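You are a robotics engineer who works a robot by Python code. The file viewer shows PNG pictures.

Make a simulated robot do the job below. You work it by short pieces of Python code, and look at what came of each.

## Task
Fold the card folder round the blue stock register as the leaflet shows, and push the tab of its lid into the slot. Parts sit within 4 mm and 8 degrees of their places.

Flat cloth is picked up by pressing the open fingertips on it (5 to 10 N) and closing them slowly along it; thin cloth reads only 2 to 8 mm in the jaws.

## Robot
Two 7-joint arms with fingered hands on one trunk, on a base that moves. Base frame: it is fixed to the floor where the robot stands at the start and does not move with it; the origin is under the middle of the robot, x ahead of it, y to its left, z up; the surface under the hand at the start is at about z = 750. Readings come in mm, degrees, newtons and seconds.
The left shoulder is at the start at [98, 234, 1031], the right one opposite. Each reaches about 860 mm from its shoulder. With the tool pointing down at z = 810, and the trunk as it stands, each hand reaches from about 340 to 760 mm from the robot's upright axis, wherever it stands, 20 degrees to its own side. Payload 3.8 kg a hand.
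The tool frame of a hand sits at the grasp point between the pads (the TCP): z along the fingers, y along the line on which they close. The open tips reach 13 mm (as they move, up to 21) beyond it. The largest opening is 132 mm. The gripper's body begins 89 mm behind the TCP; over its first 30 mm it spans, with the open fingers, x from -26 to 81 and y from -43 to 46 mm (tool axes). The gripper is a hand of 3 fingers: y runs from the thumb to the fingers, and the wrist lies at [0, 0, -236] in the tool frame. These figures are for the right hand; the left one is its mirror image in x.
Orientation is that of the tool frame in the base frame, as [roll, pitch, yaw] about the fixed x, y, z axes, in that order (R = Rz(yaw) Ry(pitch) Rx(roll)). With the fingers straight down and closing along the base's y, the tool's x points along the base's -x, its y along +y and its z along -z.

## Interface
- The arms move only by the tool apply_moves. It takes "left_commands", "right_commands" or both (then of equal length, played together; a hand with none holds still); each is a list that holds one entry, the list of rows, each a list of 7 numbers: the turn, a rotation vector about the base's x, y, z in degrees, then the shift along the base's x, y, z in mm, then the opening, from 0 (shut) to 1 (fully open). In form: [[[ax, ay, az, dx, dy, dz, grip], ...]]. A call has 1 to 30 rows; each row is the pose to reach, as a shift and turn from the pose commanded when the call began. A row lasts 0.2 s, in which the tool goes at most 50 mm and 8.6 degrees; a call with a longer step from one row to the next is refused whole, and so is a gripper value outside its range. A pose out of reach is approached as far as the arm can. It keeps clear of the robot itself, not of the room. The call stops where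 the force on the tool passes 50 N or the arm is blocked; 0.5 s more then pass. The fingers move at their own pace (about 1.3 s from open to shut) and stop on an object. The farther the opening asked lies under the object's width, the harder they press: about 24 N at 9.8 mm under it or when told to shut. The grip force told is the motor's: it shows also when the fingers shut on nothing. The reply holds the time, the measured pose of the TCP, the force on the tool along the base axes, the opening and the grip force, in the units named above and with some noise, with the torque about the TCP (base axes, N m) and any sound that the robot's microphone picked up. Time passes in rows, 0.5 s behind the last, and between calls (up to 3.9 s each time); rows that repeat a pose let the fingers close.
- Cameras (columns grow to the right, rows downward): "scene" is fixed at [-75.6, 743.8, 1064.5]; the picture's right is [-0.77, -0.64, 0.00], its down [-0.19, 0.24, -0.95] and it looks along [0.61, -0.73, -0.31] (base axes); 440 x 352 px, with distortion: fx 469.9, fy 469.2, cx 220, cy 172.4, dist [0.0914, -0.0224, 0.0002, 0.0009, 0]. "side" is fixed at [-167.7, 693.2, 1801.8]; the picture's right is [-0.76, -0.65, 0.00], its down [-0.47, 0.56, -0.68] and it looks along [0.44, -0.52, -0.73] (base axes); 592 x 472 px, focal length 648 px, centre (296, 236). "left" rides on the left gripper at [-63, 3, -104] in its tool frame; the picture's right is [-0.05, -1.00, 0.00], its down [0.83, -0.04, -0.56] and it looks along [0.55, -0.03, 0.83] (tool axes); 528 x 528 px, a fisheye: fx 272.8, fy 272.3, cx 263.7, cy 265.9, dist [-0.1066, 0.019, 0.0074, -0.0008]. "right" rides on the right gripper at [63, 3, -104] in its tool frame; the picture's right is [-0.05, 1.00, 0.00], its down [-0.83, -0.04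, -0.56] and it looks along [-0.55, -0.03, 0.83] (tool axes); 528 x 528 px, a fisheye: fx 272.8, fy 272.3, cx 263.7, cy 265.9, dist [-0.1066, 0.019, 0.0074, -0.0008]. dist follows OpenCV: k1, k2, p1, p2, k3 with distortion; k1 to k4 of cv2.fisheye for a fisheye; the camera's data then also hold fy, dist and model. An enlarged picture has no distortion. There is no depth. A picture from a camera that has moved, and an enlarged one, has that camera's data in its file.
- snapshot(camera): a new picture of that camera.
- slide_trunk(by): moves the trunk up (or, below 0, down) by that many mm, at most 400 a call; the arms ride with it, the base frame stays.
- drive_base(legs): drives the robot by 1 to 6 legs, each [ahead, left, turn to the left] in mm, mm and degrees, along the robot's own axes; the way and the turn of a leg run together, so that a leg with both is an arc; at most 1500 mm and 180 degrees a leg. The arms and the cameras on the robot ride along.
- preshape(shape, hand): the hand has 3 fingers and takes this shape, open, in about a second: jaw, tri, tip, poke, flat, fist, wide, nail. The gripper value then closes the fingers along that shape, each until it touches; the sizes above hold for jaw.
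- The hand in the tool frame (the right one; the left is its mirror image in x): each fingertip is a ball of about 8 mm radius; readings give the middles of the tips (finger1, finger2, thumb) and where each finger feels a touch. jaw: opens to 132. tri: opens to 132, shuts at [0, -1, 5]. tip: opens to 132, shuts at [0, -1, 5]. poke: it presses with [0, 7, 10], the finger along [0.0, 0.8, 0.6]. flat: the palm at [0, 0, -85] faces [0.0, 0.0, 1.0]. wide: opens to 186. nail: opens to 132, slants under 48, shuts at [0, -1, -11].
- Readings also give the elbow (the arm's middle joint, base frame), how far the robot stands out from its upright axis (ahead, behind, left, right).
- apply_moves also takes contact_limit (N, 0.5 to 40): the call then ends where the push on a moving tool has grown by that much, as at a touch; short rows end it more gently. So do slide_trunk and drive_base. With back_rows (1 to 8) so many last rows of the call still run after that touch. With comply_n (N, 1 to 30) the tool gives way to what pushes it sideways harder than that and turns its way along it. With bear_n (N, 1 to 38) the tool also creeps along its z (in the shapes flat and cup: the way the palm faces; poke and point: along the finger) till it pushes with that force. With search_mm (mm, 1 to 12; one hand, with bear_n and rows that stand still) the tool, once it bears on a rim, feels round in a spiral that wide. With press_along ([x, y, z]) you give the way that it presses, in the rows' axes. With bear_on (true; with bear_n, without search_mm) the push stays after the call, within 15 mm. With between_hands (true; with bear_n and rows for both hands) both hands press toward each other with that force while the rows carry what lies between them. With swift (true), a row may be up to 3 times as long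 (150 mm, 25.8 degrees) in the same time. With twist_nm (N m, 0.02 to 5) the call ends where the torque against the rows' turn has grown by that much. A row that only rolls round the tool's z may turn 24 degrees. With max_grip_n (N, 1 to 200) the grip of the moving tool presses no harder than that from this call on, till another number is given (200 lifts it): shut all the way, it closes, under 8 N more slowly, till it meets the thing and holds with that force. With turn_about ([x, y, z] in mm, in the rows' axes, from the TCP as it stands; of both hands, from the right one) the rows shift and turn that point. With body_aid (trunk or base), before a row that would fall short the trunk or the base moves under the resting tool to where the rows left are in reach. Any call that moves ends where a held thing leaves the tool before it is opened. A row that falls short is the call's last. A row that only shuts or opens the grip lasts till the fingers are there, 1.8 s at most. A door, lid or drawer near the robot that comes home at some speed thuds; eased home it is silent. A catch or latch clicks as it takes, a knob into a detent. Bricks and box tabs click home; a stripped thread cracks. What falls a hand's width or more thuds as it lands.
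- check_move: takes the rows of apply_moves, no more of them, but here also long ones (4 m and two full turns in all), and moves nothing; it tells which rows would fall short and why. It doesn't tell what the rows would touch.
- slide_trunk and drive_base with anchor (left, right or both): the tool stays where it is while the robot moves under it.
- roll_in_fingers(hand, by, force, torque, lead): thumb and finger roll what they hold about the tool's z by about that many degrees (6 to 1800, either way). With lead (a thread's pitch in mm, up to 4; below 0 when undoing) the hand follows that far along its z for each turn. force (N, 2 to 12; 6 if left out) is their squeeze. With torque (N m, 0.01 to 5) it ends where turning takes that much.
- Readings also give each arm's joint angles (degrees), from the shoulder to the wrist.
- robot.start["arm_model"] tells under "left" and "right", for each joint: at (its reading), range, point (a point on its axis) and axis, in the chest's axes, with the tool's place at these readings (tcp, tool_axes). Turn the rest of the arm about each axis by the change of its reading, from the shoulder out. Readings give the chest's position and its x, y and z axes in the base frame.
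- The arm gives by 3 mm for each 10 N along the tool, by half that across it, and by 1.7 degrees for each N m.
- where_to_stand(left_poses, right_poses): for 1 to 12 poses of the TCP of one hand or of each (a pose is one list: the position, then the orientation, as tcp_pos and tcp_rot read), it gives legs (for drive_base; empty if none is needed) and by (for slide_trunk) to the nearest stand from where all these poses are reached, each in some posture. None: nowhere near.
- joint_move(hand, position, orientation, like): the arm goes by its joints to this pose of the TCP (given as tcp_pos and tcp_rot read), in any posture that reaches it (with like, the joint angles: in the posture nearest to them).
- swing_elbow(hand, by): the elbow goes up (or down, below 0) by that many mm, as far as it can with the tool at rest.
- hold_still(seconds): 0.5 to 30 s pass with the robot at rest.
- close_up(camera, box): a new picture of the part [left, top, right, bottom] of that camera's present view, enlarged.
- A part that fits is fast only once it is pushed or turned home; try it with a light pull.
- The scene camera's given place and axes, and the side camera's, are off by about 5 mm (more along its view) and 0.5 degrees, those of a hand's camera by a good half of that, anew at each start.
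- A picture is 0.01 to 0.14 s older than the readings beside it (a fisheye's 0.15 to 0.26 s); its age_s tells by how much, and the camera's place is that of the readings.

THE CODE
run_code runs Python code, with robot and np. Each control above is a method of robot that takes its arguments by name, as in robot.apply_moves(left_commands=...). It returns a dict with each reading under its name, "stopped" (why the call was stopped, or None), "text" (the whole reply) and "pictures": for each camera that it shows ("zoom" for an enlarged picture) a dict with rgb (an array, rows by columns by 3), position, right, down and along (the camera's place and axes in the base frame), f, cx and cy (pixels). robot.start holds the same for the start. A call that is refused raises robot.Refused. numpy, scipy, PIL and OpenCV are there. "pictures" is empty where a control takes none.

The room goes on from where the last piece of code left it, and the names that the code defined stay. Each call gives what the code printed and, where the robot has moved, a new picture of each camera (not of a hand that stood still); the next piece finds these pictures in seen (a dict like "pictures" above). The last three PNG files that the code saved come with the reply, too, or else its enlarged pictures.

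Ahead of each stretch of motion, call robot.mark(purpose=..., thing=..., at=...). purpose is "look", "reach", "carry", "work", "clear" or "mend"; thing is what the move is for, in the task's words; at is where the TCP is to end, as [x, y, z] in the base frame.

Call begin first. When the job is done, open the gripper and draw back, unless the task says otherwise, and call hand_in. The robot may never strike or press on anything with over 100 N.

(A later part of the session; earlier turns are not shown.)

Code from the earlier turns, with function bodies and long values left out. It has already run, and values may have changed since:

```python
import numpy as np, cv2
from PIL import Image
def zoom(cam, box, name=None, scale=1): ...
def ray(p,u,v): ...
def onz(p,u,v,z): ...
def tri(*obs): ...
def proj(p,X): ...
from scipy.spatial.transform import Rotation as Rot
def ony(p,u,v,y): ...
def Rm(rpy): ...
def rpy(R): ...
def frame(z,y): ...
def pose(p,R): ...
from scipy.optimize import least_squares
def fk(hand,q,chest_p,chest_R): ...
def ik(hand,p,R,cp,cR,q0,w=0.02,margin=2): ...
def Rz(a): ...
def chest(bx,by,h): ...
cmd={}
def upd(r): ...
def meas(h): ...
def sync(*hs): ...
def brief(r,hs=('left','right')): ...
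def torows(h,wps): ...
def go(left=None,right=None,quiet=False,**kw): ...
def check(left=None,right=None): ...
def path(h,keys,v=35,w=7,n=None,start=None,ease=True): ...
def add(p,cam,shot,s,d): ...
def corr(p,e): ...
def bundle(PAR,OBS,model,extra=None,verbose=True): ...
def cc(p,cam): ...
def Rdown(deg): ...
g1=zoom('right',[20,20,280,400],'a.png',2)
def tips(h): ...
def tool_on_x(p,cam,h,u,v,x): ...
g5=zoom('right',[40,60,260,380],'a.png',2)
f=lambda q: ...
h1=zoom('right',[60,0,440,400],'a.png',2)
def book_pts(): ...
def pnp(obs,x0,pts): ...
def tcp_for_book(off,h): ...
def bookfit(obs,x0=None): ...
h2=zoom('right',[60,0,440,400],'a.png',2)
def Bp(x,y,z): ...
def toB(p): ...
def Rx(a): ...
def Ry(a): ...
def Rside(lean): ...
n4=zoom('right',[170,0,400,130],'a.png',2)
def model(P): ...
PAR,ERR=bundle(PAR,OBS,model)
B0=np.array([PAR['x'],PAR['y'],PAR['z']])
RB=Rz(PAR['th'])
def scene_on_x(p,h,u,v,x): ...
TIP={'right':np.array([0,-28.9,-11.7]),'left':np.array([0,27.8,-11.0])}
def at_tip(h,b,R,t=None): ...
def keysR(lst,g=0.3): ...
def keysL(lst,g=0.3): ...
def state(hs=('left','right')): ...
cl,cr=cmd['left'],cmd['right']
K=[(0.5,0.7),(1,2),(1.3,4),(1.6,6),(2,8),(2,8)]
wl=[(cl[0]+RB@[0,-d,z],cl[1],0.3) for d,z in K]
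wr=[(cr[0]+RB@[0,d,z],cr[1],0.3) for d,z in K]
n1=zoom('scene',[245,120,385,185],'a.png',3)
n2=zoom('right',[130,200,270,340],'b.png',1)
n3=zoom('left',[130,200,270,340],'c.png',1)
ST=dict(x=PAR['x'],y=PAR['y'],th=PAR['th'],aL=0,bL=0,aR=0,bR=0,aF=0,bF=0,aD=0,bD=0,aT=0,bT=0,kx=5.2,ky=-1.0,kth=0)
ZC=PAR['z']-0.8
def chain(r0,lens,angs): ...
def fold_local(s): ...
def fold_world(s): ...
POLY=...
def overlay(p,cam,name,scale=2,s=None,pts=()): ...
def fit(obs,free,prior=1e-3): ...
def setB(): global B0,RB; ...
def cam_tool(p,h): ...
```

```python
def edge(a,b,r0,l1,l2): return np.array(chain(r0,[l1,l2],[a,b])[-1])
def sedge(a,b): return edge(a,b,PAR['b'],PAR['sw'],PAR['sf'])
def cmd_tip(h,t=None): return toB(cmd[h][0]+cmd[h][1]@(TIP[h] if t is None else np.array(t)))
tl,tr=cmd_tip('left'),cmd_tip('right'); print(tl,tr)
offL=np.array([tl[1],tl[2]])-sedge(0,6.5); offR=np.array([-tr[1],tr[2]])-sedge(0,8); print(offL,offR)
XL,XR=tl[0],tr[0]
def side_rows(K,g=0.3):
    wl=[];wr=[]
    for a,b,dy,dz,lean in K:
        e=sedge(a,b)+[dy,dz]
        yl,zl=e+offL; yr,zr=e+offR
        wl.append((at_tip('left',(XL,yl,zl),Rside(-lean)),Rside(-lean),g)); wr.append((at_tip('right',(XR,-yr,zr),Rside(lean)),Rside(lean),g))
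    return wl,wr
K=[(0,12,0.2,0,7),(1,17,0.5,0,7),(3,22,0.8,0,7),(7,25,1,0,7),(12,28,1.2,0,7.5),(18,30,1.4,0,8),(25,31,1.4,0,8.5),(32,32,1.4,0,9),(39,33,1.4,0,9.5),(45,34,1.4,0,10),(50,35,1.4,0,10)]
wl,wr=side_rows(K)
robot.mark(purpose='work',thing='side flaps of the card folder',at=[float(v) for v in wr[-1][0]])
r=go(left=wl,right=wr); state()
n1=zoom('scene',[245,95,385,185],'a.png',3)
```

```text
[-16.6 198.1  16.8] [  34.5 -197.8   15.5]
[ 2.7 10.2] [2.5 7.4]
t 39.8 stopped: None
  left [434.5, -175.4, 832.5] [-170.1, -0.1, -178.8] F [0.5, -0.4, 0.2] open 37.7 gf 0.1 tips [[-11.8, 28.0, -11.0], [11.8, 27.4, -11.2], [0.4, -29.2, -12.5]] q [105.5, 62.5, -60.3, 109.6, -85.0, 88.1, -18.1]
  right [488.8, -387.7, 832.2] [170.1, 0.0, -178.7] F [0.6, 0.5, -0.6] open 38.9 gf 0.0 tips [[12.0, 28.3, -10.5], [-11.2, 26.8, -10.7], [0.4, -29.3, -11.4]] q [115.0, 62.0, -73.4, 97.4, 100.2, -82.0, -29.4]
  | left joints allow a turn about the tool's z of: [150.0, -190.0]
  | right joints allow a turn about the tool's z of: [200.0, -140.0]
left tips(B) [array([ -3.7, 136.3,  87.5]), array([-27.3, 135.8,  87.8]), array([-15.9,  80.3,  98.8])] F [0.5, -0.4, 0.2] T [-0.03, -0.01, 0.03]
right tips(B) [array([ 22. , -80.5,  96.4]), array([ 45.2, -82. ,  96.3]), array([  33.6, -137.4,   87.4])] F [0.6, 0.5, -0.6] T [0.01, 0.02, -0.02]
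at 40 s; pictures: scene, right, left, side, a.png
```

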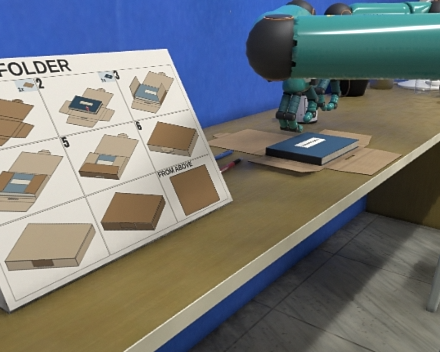

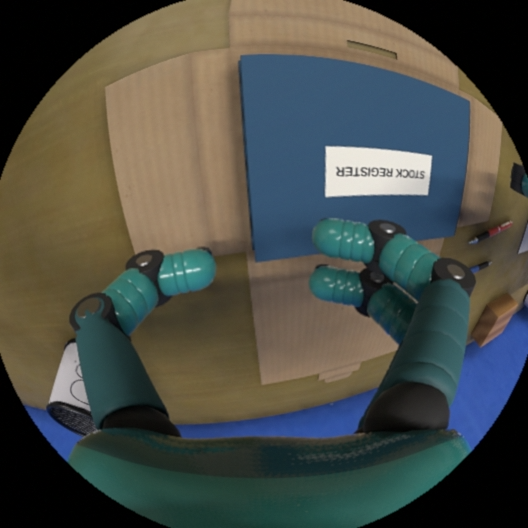

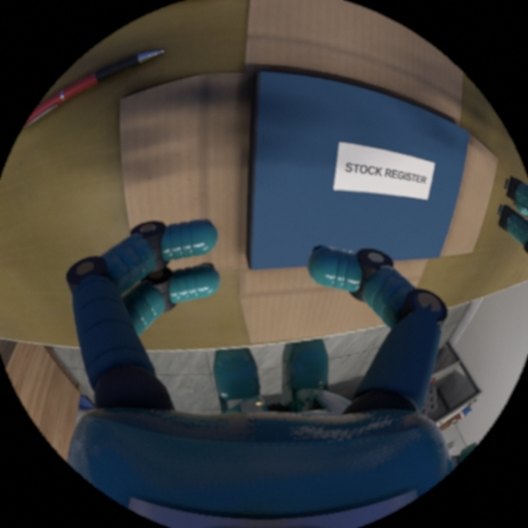

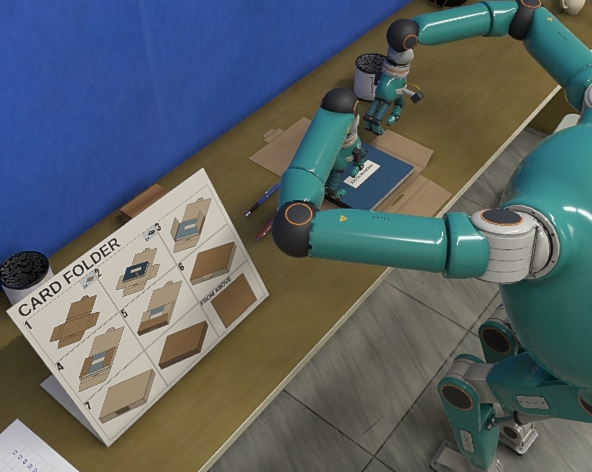

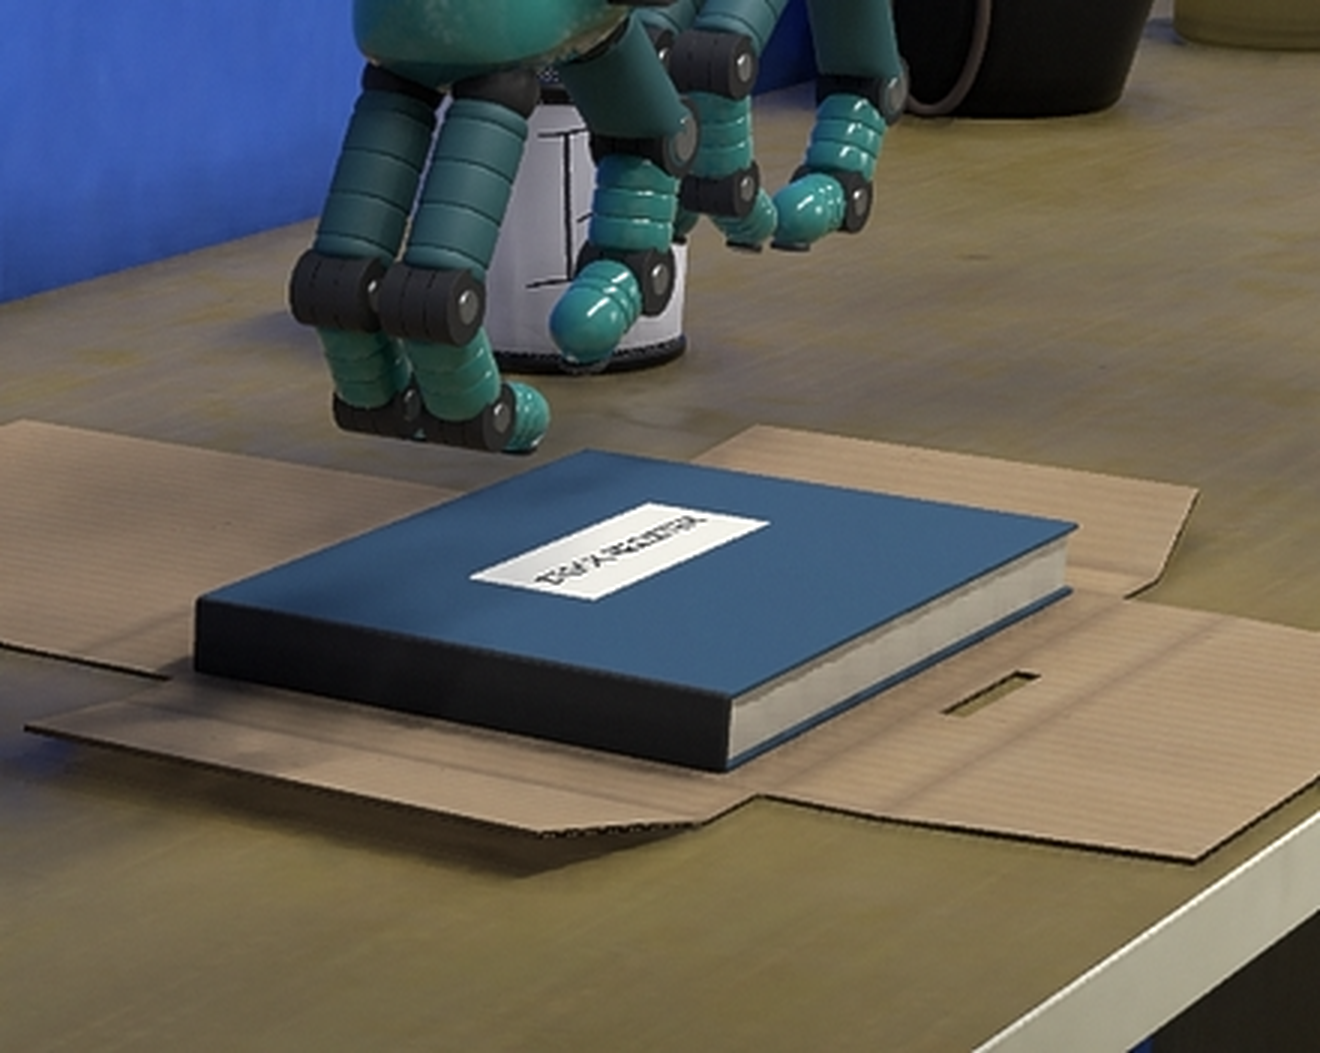

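```python
n2=zoom('right',[80,30,300,300],'b.png',2)
n3=zoom('left',[90,50,310,310],'c.png',2)
```

```text
at 40 s; pictures: b.png, c.png
```

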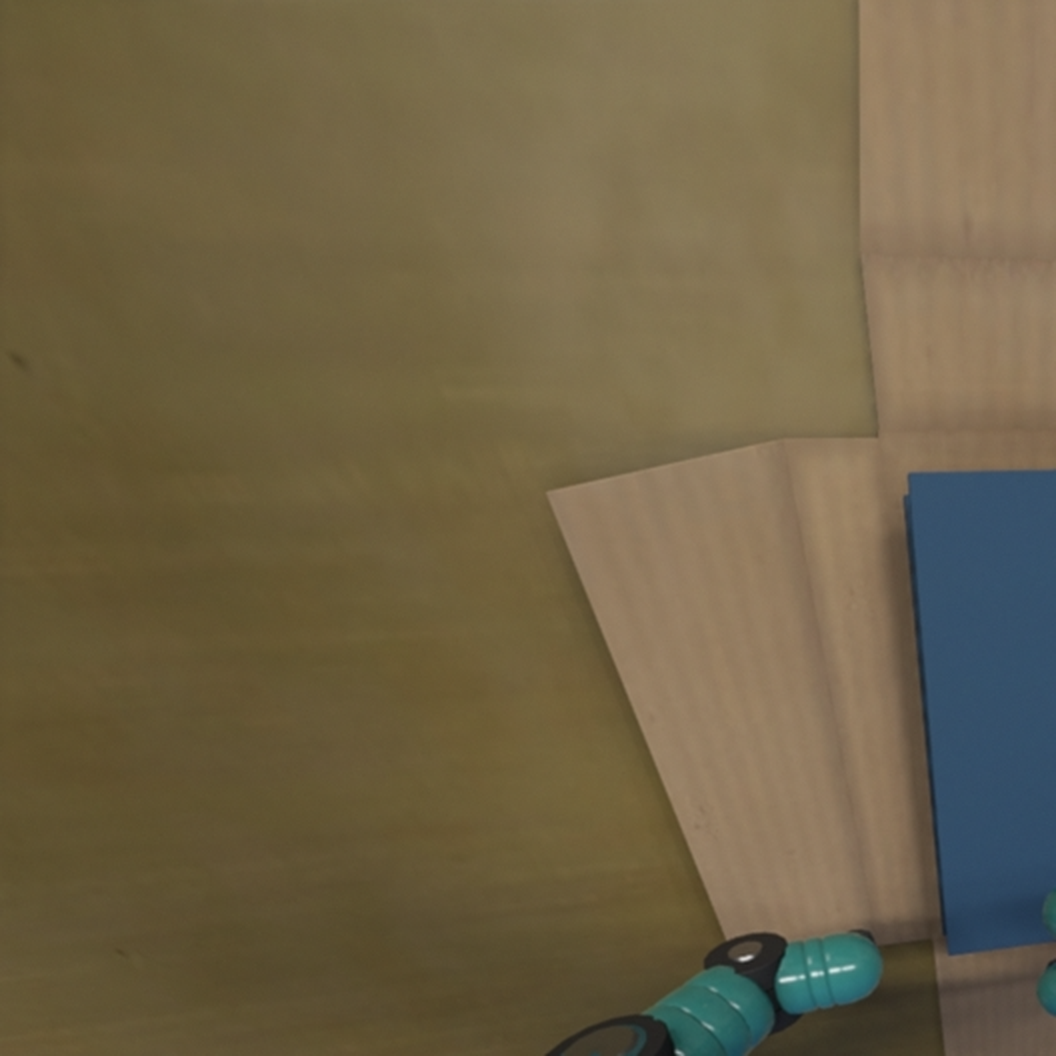

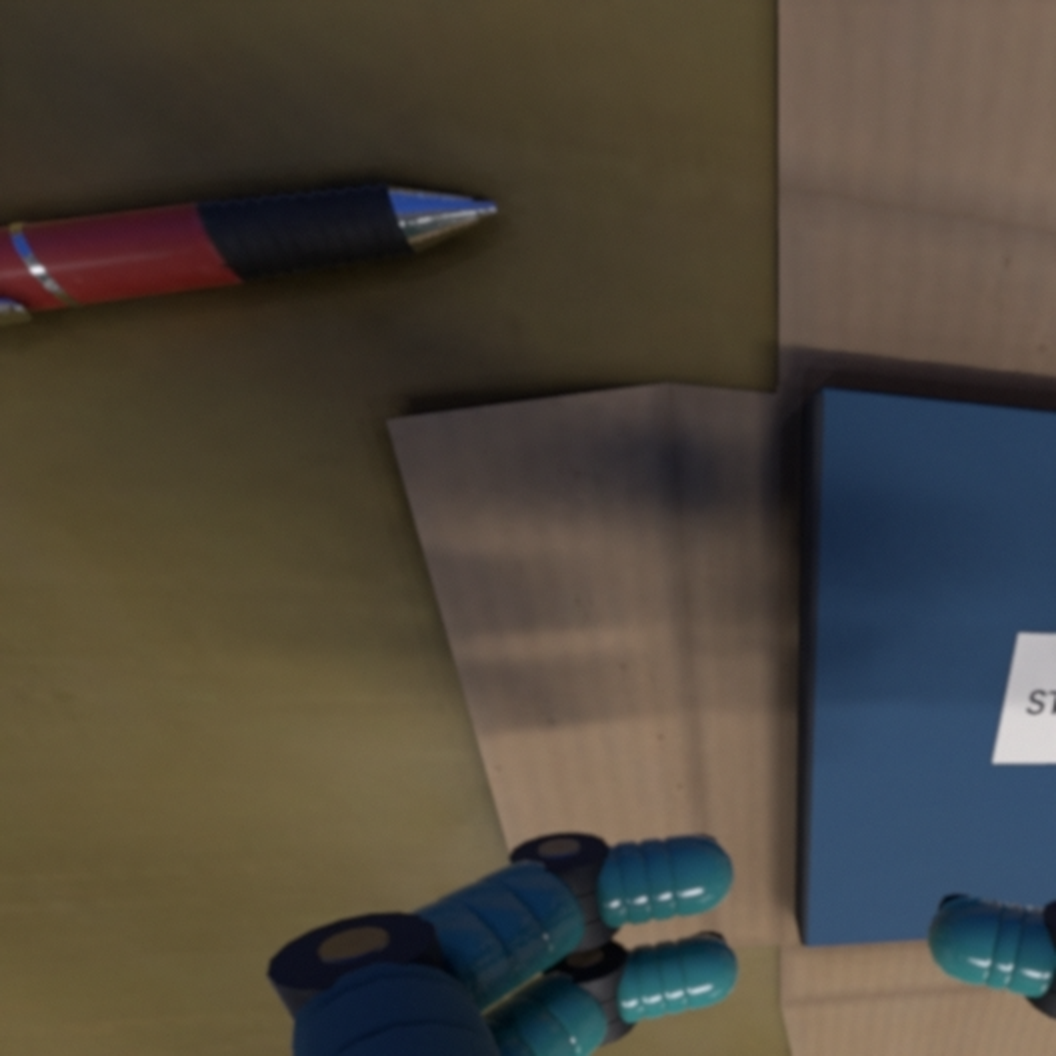

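```python
fit([(n1,'scene',3,dict(b_fl=(757,798),b_fr=(1125,598),F_l=(1195,860),si_l=(943,714),si_r=(1014,673),K_fl=(732,694),K_fr=(1078,523),K_br=(586,449),K_bl=(198,598),L_f=(540,834),L_b=(24,728),Lc_f=(697,824),R_f=(1200,489),Rc_f=(1158,582),R_b=(756,425),D_r=(20,421),b_bl=(169,678))),
     (n2,'right',2,dict(R_f=(546,492),b_fr=(878,437),Rc_f=(783,438),K_fr=(908,474),K_br=(948,954))),(n3,'left',2,dict(L_b=(387,420),Lc_b=(669,383),b_bl=(777,391),K_bl=(824,387),K_fl=(806,946)))],['x','y','th','aL','bL','aR','bR','kx','ky','kth'],prior=0.02)
setB(); print(sedge(ST['aL'],ST['bL']),sedge(ST['aR'],ST['bR']))
```

```text
{'x': 452.2, 'y': -281.3, 'th': 1.1, 'aL': 0.4, 'bL': 9.2, 'aR': 0.9, 'bR': 11.8, 'kx': 5.3, 'ky': -1.5, 'kth': -0.1} rms mm 0.89 [('L_f', [-1.6, -0.3]), ('D_r', [1.7, 0.4]), ('Rc_f', [-0.9, 1.9]), ('L_b', [1.7, 0.5]), ('Lc_b', [-1.7, 1.2]), ('K_bl', [0.2, 1.5])]
[195.  10.] [194.4  13.2]
at 40 s; pictures: none, as the robot has not moved
```

```python
TIP2={'right':np.array([0,-48.3,4.5]),'left':np.array([0,47.5,5.0])}
def kR(x,y,z,l,g=0.6,t=None): return (at_tip('right',(x,-y,z),Rside(l),TIP2['right'] if t is None else t),Rside(l),g)
def kL(x,y,z,l,g=0.6,t=None): return (at_tip('left',(x,y,z),Rside(-l),TIP2['left'] if t is None else t),Rside(-l),g)
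wr=path('right',[kR(35,200,50,17),kR(35,210,17,20)],n=7)
wl=path('left',[kL(-15,200,50,17),kL(-15,210,17,20)],n=7)
wr=[(p,R,0.6) for p,R,g in wr]; wl=[(p,R,0.6) for p,R,g in wl]
robot.mark(purpose='mend',thing='side flaps of the card folder',at=[float(v) for v in wr[-1][0]])
r=go(left=wl,right=wr); state()
n1=zoom('scene',[235,105,385,190],'a.png',3)
n2=zoom('right',[80,150,450,400],'b.png',2)
n3=zoom('left',[80,150,450,400],'c.png',2)
```

```text
t 41.8 stopped: None
  left [434.8, -114.0, 787.5] [-160.0, 0.2, -178.9] F [0.5, 0.4, -0.1] open 79.7 gf 0.0 tips [[-13.2, 48.7, 5.6], [12.2, 48.1, 5.1], [0.7, -49.0, 4.0]] q [91.5, 75.9, -56.8, 112.6, -81.7, 73.4, -32.9]
  right [489.0, -448.7, 791.0] [160.0, -0.2, -179.0] F [-0.1, -0.1, 0.7] open 79.5 gf 0.0 tips [[12.6, 48.1, 4.6], [-11.9, 48.2, 5.7], [-0.3, -48.2, 4.7]] q [103.4, 73.4, -70.8, 99.2, 105.3, -70.7, -43.3]
  | left joints allow a turn about the tool's z of: [140.0, -200.0]
  | right joints allow a turn about the tool's z of: [220.0, -130.0]
left tips(B) [array([ -0.8, 211.4,  14.6]), array([-26.2, 211. ,  15.2]), array([-14.8, 120.2,  49.5])] F [0.5, 0.4, -0.1] T [0.01, 0.01, 0.0]
right tips(B) [array([  21. , -121.3,   52.2]), array([  45.5, -120.9,   51.1]), array([  33.6, -211.8,   19.1])] F [-0.1, -0.1, 0.7] T [0.0, 0.02, 0.02]
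at 42 s; pictures: scene, right, left, side, a.png, b.png, c.png
```

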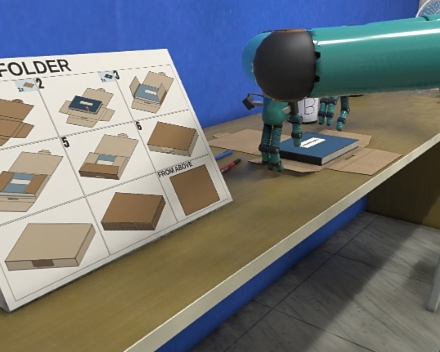

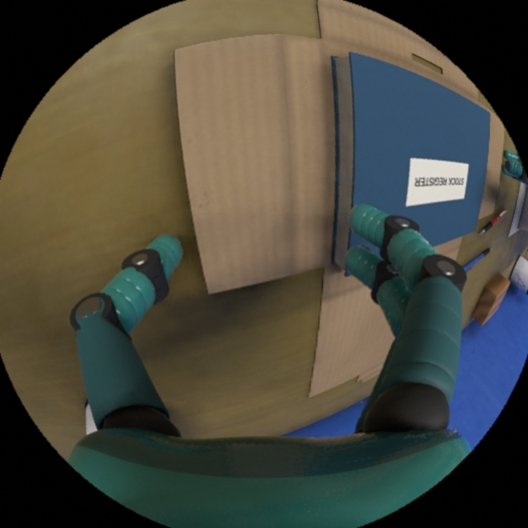

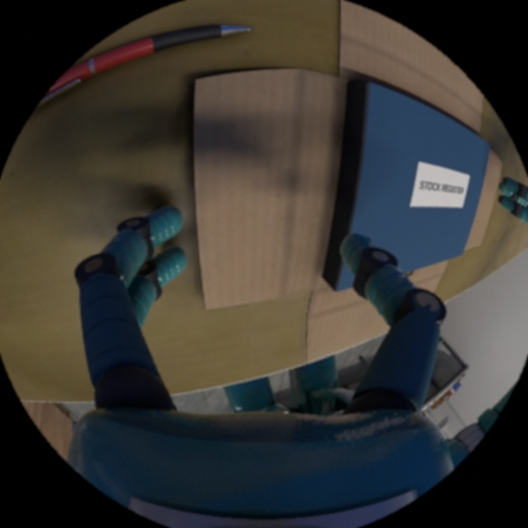

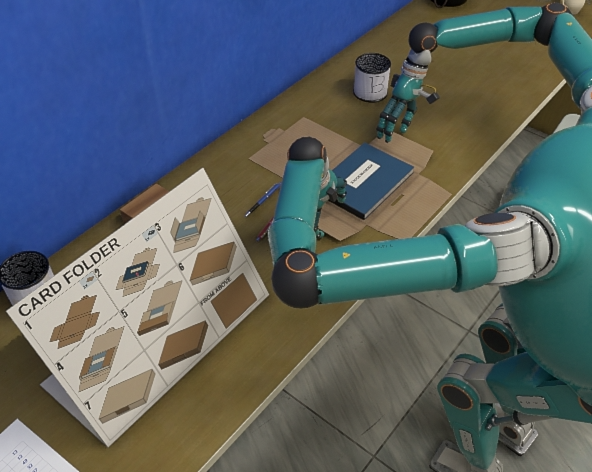

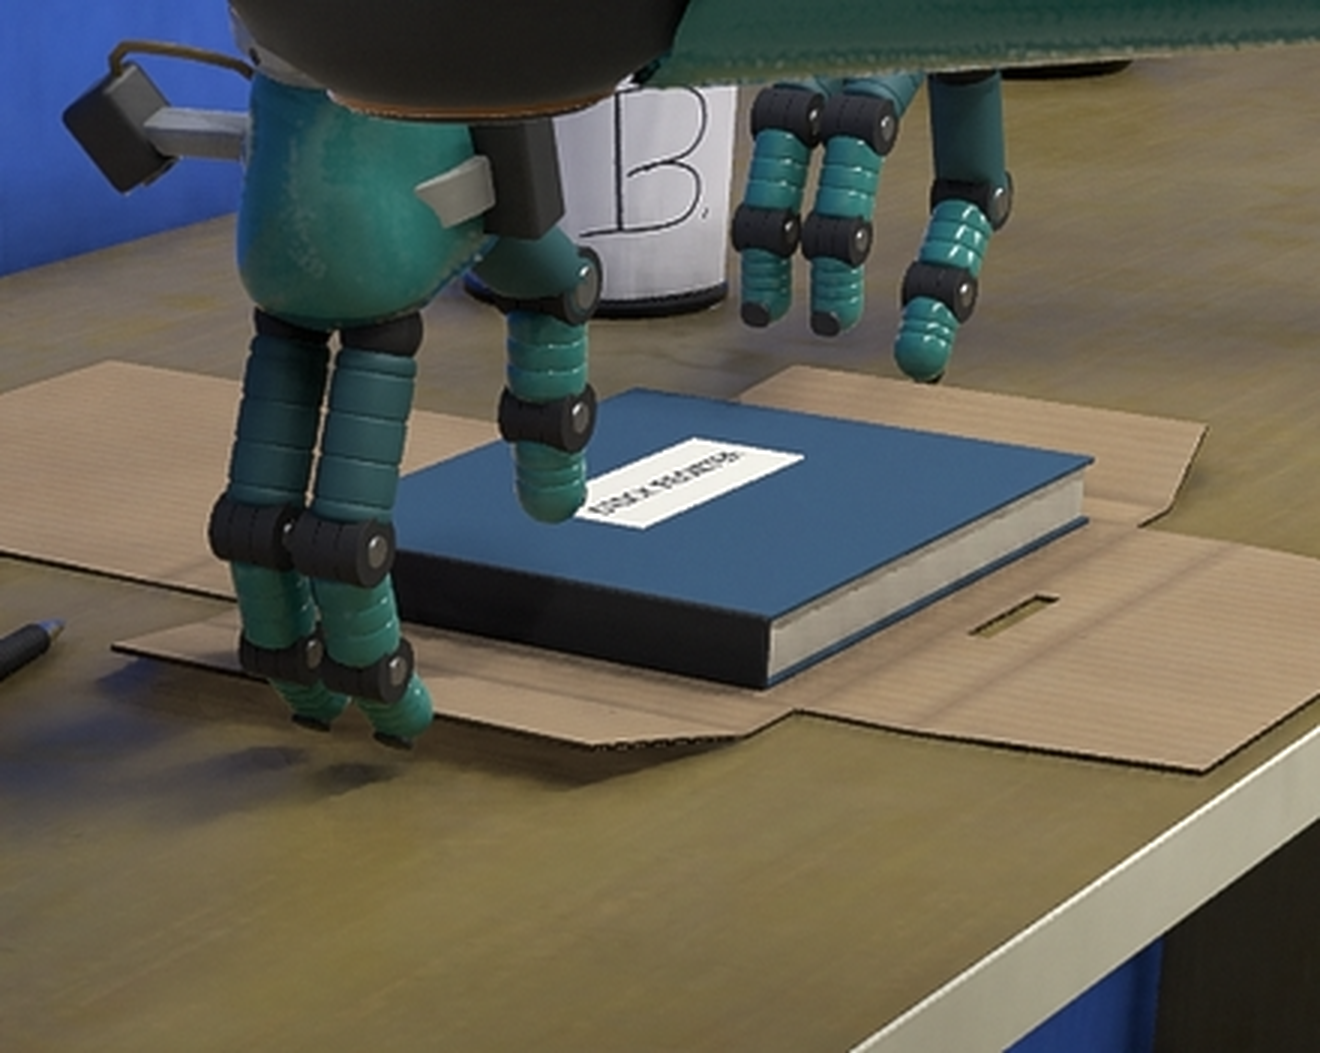

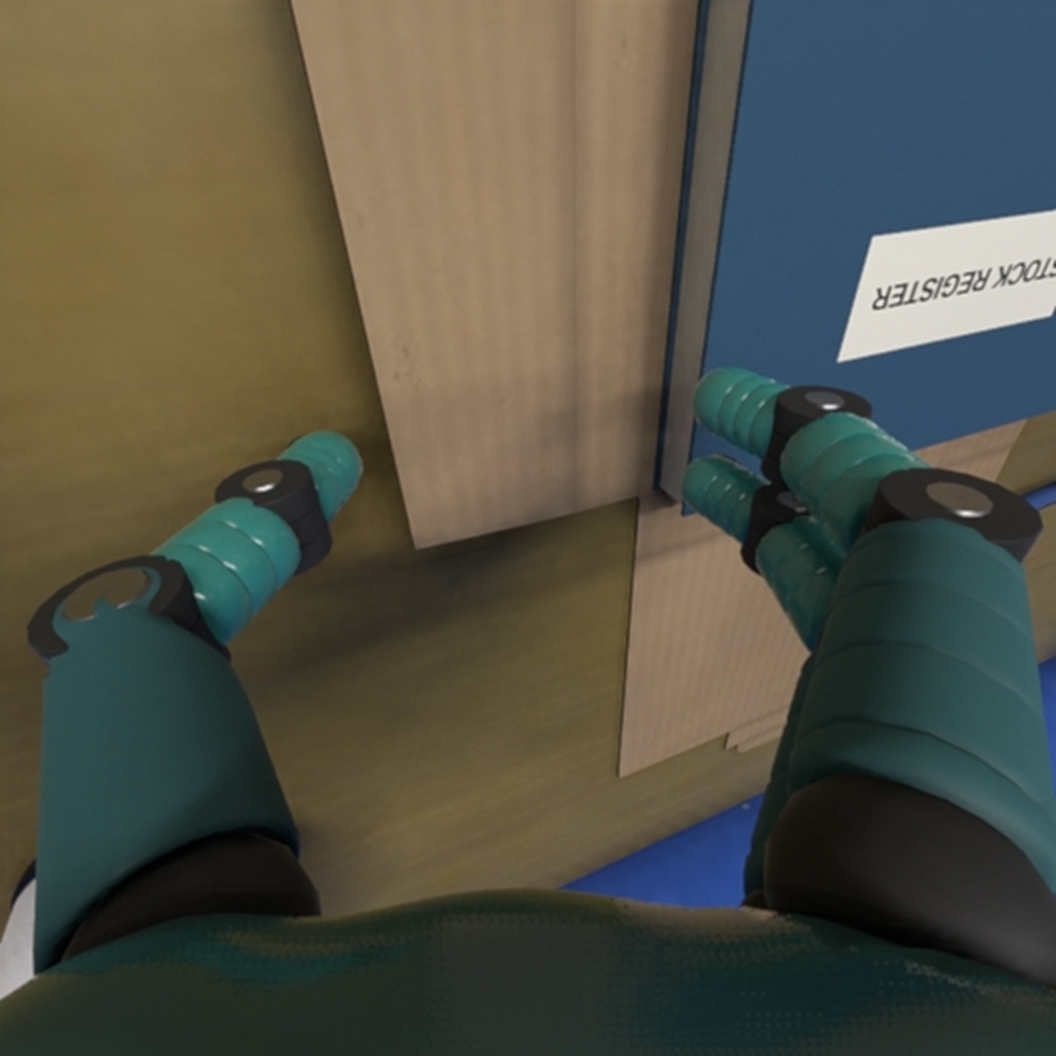

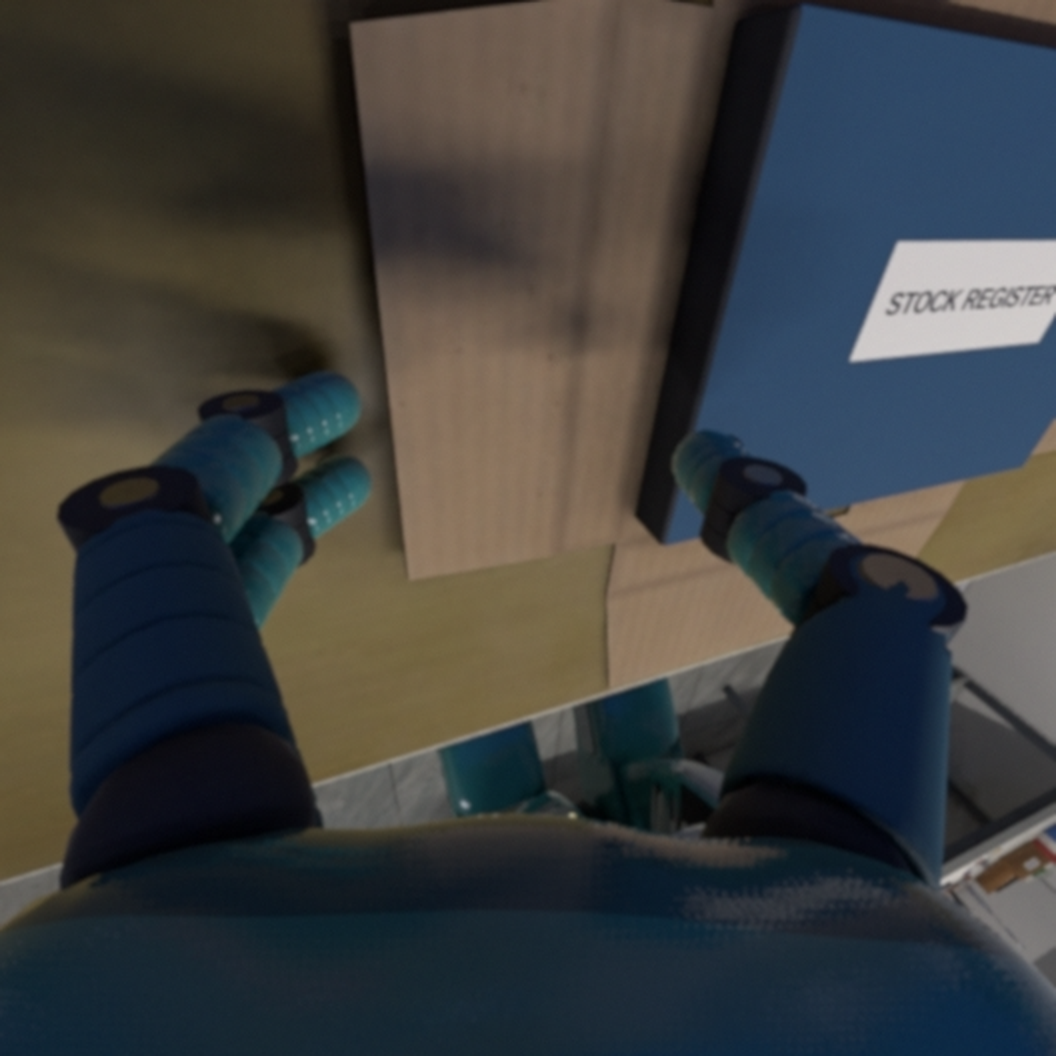

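```python
TIP2={'right':np.array([0,-48.2,4.7]),'left':np.array([0,48.4,5.3])}
cmd['left']=(cmd['left'][0]+[1,0.8,-2.1],cmd['left'][1]); cmd['right']=(cmd['right'][0]+[-0.5,-1.2,1.0],cmd['right'][1])
wl=[kL(-15,y,z,20) for y,z in [(209,10.5),(206.5,8.7),(204,8.6),(202,8.8)]]
wr=[kR(35,y,z,20) for y,z in [(208.5,12),(205.5,9),(203,8.6),(200.5,8.8)]]
for (a,b) in [(0,13),(0,19),(0,26),(1,33),(3,40),(7,46),(14,50),(22,53),(28,54)]:
    e=sedge(a,b); wl.append(kL(-15,e[0]+6.3,e[1]-2.5,20))
    e=sedge(a,b+2); wr.append(kR(35,e[0]+5.5,e[1]-5,20))
robot.mark(purpose='work',thing='side flaps of the card folder',at=[float(v) for v in wr[-1][0]])
r=go(left=wl,right=wr); state()
n1=zoom('scene',[245,95,385,185],'a.png',3)
```

```text
t 44.9 stopped: None
  left [435.0, -177.6, 840.8] [-160.1, 0.3, -178.9] F [0.5, 1.3, -0.5] open 77.6 gf 0.1 tips [[-11.7, 47.0, 4.8], [12.6, 46.6, 5.0], [0.7, -49.0, 4.0]] q [101.1, 67.6, -56.4, 111.7, -81.0, 79.6, -22.5]
  right [488.0, -383.1, 837.7] [160.2, -0.4, -179.0] F [0.1, -1.3, 0.1] open 80.4 gf 0.0 tips [[12.6, 48.1, 4.6], [-11.9, 48.2, 5.7], [-0.3, -48.2, 4.7]] q [111.9, 66.3, -71.3, 98.5, 105.9, -74.2, -33.9]
  | left_touch: [[-12.1, 40.5, 5.9], [10.7, 38.8, 5.6], -]
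  | right_touch: [-, -, [0.5, -40.0, 6.3]]
  | left joints allow a turn about the tool's z of: [150.0, -200.0]
  | right joints allow a turn about the tool's z of: [210.0, -140.0]
left tips(B) [array([ -3.3, 146.5,  69.4]), array([-27.6, 146.1,  69.2]), array([-15.9,  56.6, 102.7])] F [0.5, 1.3, -0.5] T [0.05, -0.01, -0.02]
right tips(B) [array([ 21.4, -55.7,  98.8]), array([ 45.8, -55.3,  97.6]), array([  33.8, -146.3,   65.9])] F [0.1, -1.3, 0.1] T [-0.04, 0.04, 0.02]
at 45 s; pictures: scene, right, left, side, a.png
```

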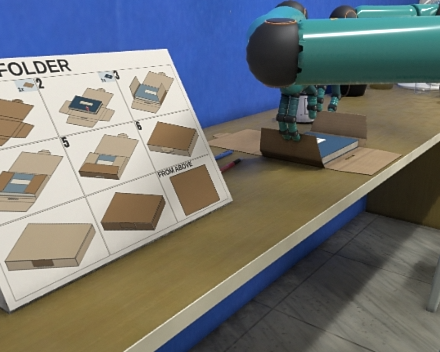

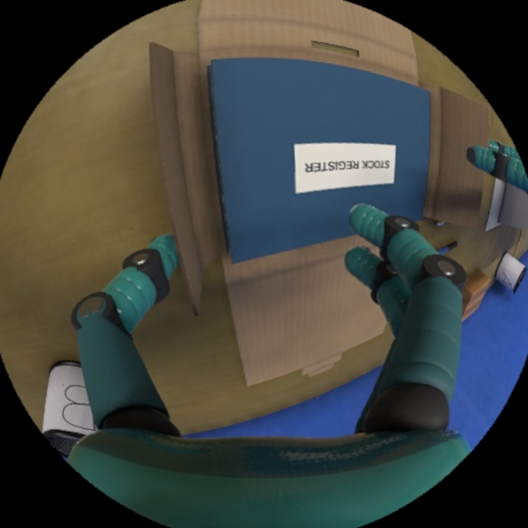

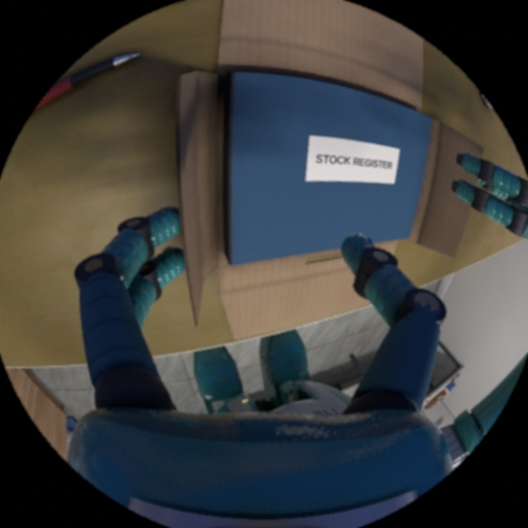

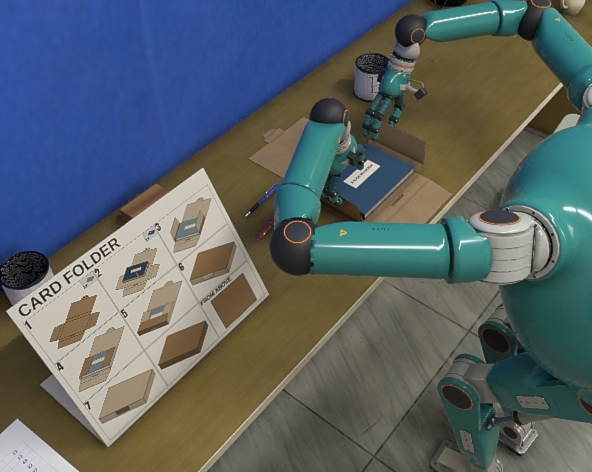

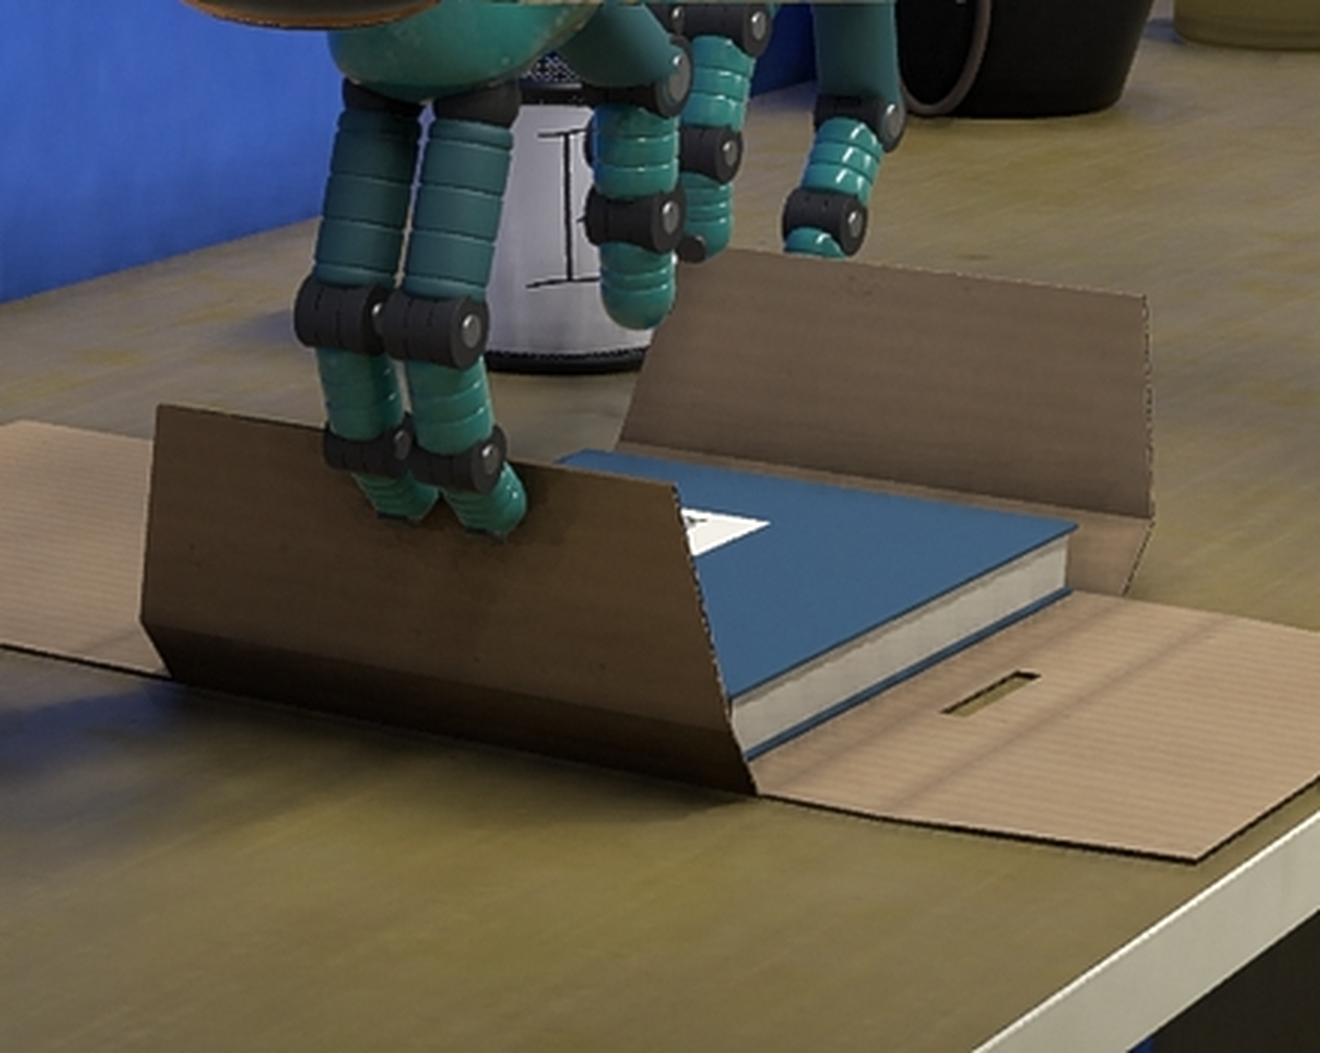

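```python
SR,SL=seen['right'],seen['left']
fit([(n1,'scene',3,dict(b_fl=(757,796),b_fr=(1125,596),F_l=(1195,860),K_fr=(1078,523),L_f=(677,484),L_b=(159,404),Lc_f=(727,727),Lc_b=(140,618),R_f=(1144,295),Rc_f=(1153,519),Rc_b=(618,443),D_r=(20,421),b_bl=(171,678))),
     (SR,'right',1,dict(R_f=(150,42),R_b=(197,315))),(SL,'left',1,dict(L_b=(179,75),L_f=(197,325)))],['x','y','th','aL','bL','aR','bR'],prior=0.02)
setB(); state()
def contact_s(tip_yz,a,b,r0=None,l1=None,l2=None):
    c=np.array(chain(r0 or PAR['b'],[l1 or PAR['sw']],[a])[-1]); f=np.radians(a+b); d=np.array([np.cos(f),np.sin(f)]); n=np.array([np.sin(f),-np.cos(f)])
    v=np.array(tip_yz)-c; return (l2 or PAR['sf'])-v@d, v@n
tl=cmd_tip('left',TIP2['left']); tr=cmd_tip('right',TIP2['right']); print(tl,tr)
print(contact_s((tl[1],tl[2]),ST['aL'],ST['bL']),contact_s((-tr[1],tr[2]),ST['aR'],ST['bR']))
```

```text
{'x': 452.1, 'y': -280.7, 'th': 1.5, 'aL': 49.6, 'bL': 29.5, 'aR': 43.6, 'bR': 36.1} rms mm 0.57 []
left tips(B) [array([ -2.2, 146. ,  69.4]), array([-26.5, 145.7,  69.2]), array([-15.4,  56.1, 102.7])] F [0.5, 1.3, -0.5] T [0.05, -0.01, -0.02]
right tips(B) [array([ 21.1, -56.4,  98.8]), array([ 45.6, -56.2,  97.6]), array([  33. , -147.1,   65.9])] F [0.1, -1.3, 0.1] T [-0.04, 0.04, 0.02]
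[-13.9 148.4  67.9] [  34.2 -146.9   65.6]
(np.float64(8.010360347102939), np.float64(10.960876253761704)) (np.float64(9.069967736819265), np.float64(8.073398463422393))
at 45 s; pictures: none, as the robot has not moved
```

```python
def finger_geo(op,nail=True):
    """tip, j3, j2, base in (|y|,z) of the tool frame"""
    if nail and op<=48: tip=np.array([op/2+8,-11.]); sl=63
    else: tip=np.array([op/2+8.3,5.]); sl=np.interp(op,[0,80,132],[22,18,0])
    j3=tip+24*np.array([np.sin(np.radians(sl)),-np.cos(np.radians(sl))]); b=np.array([30,-91.])
    d=np.linalg.norm(j3-b); l1,l2=49.7,33.; u=(j3-b)/d; n=np.array([u[1],-u[0]])
    a=min((l1*l1-l2*l2+d*d)/(2*d),l1); j2=b+u*a+n*np.sqrt(max(l1*l1-a*a,0))
    return tip,j3,j2,b
def spheres(h,p,R,g,nail=True,elbow=None):
    m=1 if h=='right' else -1; S=[]; N=[]
    def cap(a,b,r,nm,step=6):
        a=np.array(a,float); b=np.array(b,float); n=max(2,int(np.linalg.norm(b-a)/step)+1)
        for t in np.linspace(0,1,n): S.append([*(a+(b-a)*t),r]); N.append(nm)
    G=finger_geo(g*132,nail)
    for x,s,nm in ((12,1,'f'),(-12,1,'f'),(0,-1,'th')):
        Q=[(x,s*q[0],q[1]) for q in G]
        cap(Q[0],Q[1],8.5,nm+'_dist'); cap(Q[1],Q[2],11,nm+'_mid'); cap(Q[2],Q[3],12,nm+'_prox')
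    for z in (-108,-120): cap((0,-18,z),(0,20,z),28,'palm')
    cap((0,0,-150),(0,0,-200),39,'wrist',12); cap((0,0,-236),(0,0,-236),45,'wrist')
    cap((m*28,0,-116),(m*60,3,-112),9,'cam'); cap((m*65,3,-106),(m*68,3,-116),18,'cam'); cap((-m*36,0,-100),(-m*36,0,-128),13,'box')
    S=np.array(S); C=S[:,:3]@R.T+p; r=S[:,3]
    if elbow is not None:
        w=p+R@[0,0,-236]
        for t in np.linspace(0,1,12): C=np.vstack([C,w+(elbow-w)*t]); r=np.r_[r,42]; N.append('forearm')
    return C,r,N
def gap(L,Rr):
    A,ra,na=spheres('left',*L); B,rb,nb=spheres('right',*Rr)
    D=np.linalg.norm(A[:,None]-B[None],axis=2)-ra[:,None]-rb[None]; i,j=np.unravel_index(D.argmin(),D.shape)
    return round(float(D[i,j]),1),na[i],nb[j]
def tipof(h,g,digit,nail=True):
    t=finger_geo(g*132,nail)[0]
    return np.array({'th':(0,-t[0],t[1]-0.5),'f':(0,t[0],t[1]),'f+':(12,t[0],t[1]),'f-':(-12,t[0],t[1])}[digit],float)
def K_(h,b,R,g,digit,nail=True): return (Bp(*b)-R@tipof(h,g,digit,nail),R,g)
def Rs(lean,pitch=0,yaw=0): # pitch>0: wrist toward the robot
    return RB@Rz(yaw)@Ry(-pitch)@Rx(lean)@Rdown(90)
print(Rs(0,30)[:,2], Rs(0,0)[:,0])
for lean,pit,yaw,gl in [(20,0,0,.6),(35,0,0,.6),(35,25,0,.6),(35,30,0,.45),(45,20,0,.45),(45,0,0,.45),(45,0,30,.45),(40,0,45,.45),(30,35,0,.45)]:
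    L=K_('left',(-26,74,37),Rs(-lean,pit,yaw),gl,'f+')
    print(lean,pit,yaw,gl,gap(L,K_('right',(35,-74,37),Rs(20),.6,'th')),gap(L,K_('right',(35,-74,37),Rs(0),.98,'th')),gap(L,K_('right',(35,-74,37),Rs(0,-10),.98,'th')))
```

```text
[ 0.5  0.  -0.9] [-1. -0.  0.]
20 0 0 0.6 (13.1, 'th_prox', 'f_prox') (-9.6, 'th_prox', 'cam') (-9.0, 'th_prox', 'cam')
35 0 0 0.6 (14.0, 'th_mid', 'f_prox') (-6.8, 'th_prox', 'cam') (-8.5, 'th_prox', 'cam')
35 25 0 0.6 (45.0, 'th_dist', 'f_mid') (4.3, 'th_mid', 'cam') (11.7, 'f_dist', 'f_dist')
35 30 0 0.45 (42.3, 'th_dist', 'f_mid') (11.0, 'f_dist', 'f_mid') (12.9, 'f_dist', 'f_dist')
45 20 0 0.45 (36.8, 'th_dist', 'f_mid') (9.5, 'f_dist', 'f_dist') (10.4, 'f_dist', 'f_dist')
45 0 0 0.45 (17.9, 'th_dist', 'f_mid') (8.1, 'f_dist', 'f_dist') (8.2, 'f_dist', 'f_dist')
45 0 30 0.45 (2.2, 'th_dist', 'f_mid') (-6.0, 'th_mid', 'f_prox') (6.7, 'th_mid', 'f_prox')
40 0 45 0.45 (7.5, 'th_dist', 'f_mid') (-16.6, 'th_mid', 'f_prox') (-6.0, 'th_dist', 'f_prox')
30 35 0 0.45 (44.5, 'th_dist', 'f_dist') (11.5, 'f_dist', 'f_mid') (14.2, 'f_dist', 'f_dist')
at 45 s; pictures: none, as the robot has not moved
```

```python
def ball(a,b,s,r0,l1,l2,off=8.5):
    c=np.array(chain(r0,[l1],[a])[-1]); f=np.radians(a+b)
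    return c+(l2-s)*np.array([np.cos(f),np.sin(f)])+off*np.array([np.sin(f),-np.cos(f)])
def sball(a,b,s,off=8.5): return ball(a,b,s,PAR['b'],PAR['sw'],PAR['sf'],off)
K=np.array([(50,36,9.5),(54,41,11),(59,47,12.5),(64,53,14),(69,59,15.5),(73,65,17),(77,71,18.5),(80,76,19.5),(83,81,20.5),(85,85,21.2),(87,89,21.7),(88,92,22),(88,92,22),(88,92,22)],float)
wl=[];wr=[]
for i,(a,b,s) in enumerate(K):
    u=min(1,i/11); y,z=sball(a,b,s); pit=30*np.clip((i-1)/10,0,1)
    wl.append(K_('left',(-26,y,z),Rs(-(20+12*u),pit),0.6,'f+')); wr.append(K_('right',(34.2,-y,z),Rs(20-6*u),0.6,'th'))
print([gap(a,b)[0] for a,b in zip(wl,wr)]); c=check(left=wl,right=wr)
robot.mark(purpose='work',thing='side flaps of the card folder',at=[float(v) for v in wr[-1][0]])
r=go(left=wl,right=wr); state()
n1=zoom('scene',[245,95,385,185],'a.png',3)
```

```text
[85.4, 69.2, 52.3, 39.3, 30.1, 27.2, 28.8, 32.4, 36.9, 41.0, 44.9, 46.0, 46.0, 46.0]
every row is in reach
left fingertips at the last pose, as now bent (base frame): [[446.0, -208.0, 798.0], [424.0, -208.0, 787.0], [410.0, -290.0, 838.0]]
right fingertips at the last pose, as now bent (base frame): [[473.0, -262.0, 809.0], [497.0, -261.0, 808.0], [487.0, -355.0, 787.0]]
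t 48.4 stopped: None
  left [419.9, -245.8, 819.5] [-148.3, 29.9, -178.7] F [-0.4, 0.1, 1.8] open 78.6 gf 0.0 tips [[-11.7, 47.0, 4.8], [11.8, 46.0, 5.0], [0.7, -49.0, 4.0]] q [90.5, 67.1, -58.8, 135.2, -125.2, 60.7, -3.6]
  right [486.6, -309.0, 802.5] [166.2, -0.1, -178.7] F [-0.9, -0.9, 2.2] open 80.4 gf 0.0 tips [[12.6, 48.1, 4.6], [-11.9, 48.2, 5.7], [-0.3, -48.2, 4.7]] q [114.3, 52.0, -75.3, 93.5, 97.9, -75.7, -24.5]
  | left_touch: [-, [16.0, 47.3, 14.3], -]
  | right_touch: [-, -, [-1.1, -53.9, 13.3]]
  | left joints allow a turn about the tool's z of: [230.0, -230.0]
  | right joints allow a turn about the tool's z of: [200.0, -140.0]
left tips(B) [array([-6.6, 73.1, 49.4]), array([-27.2,  72.2,  38. ]), array([-43.1,  -8. ,  87.5])] F [-0.4, 0.1, 1.8] T [0.09, 0.02, -0.01]
right tips(B) [array([21.4, 18.6, 58.5]), array([45.9, 18.9, 57.4]), array([ 33.9, -74.9,  35.4])] F [-0.9, -0.9, 2.2] T [-0.12, 0.01, 0.0]
at 48 s; pictures: scene, right, left, side, a.png
```

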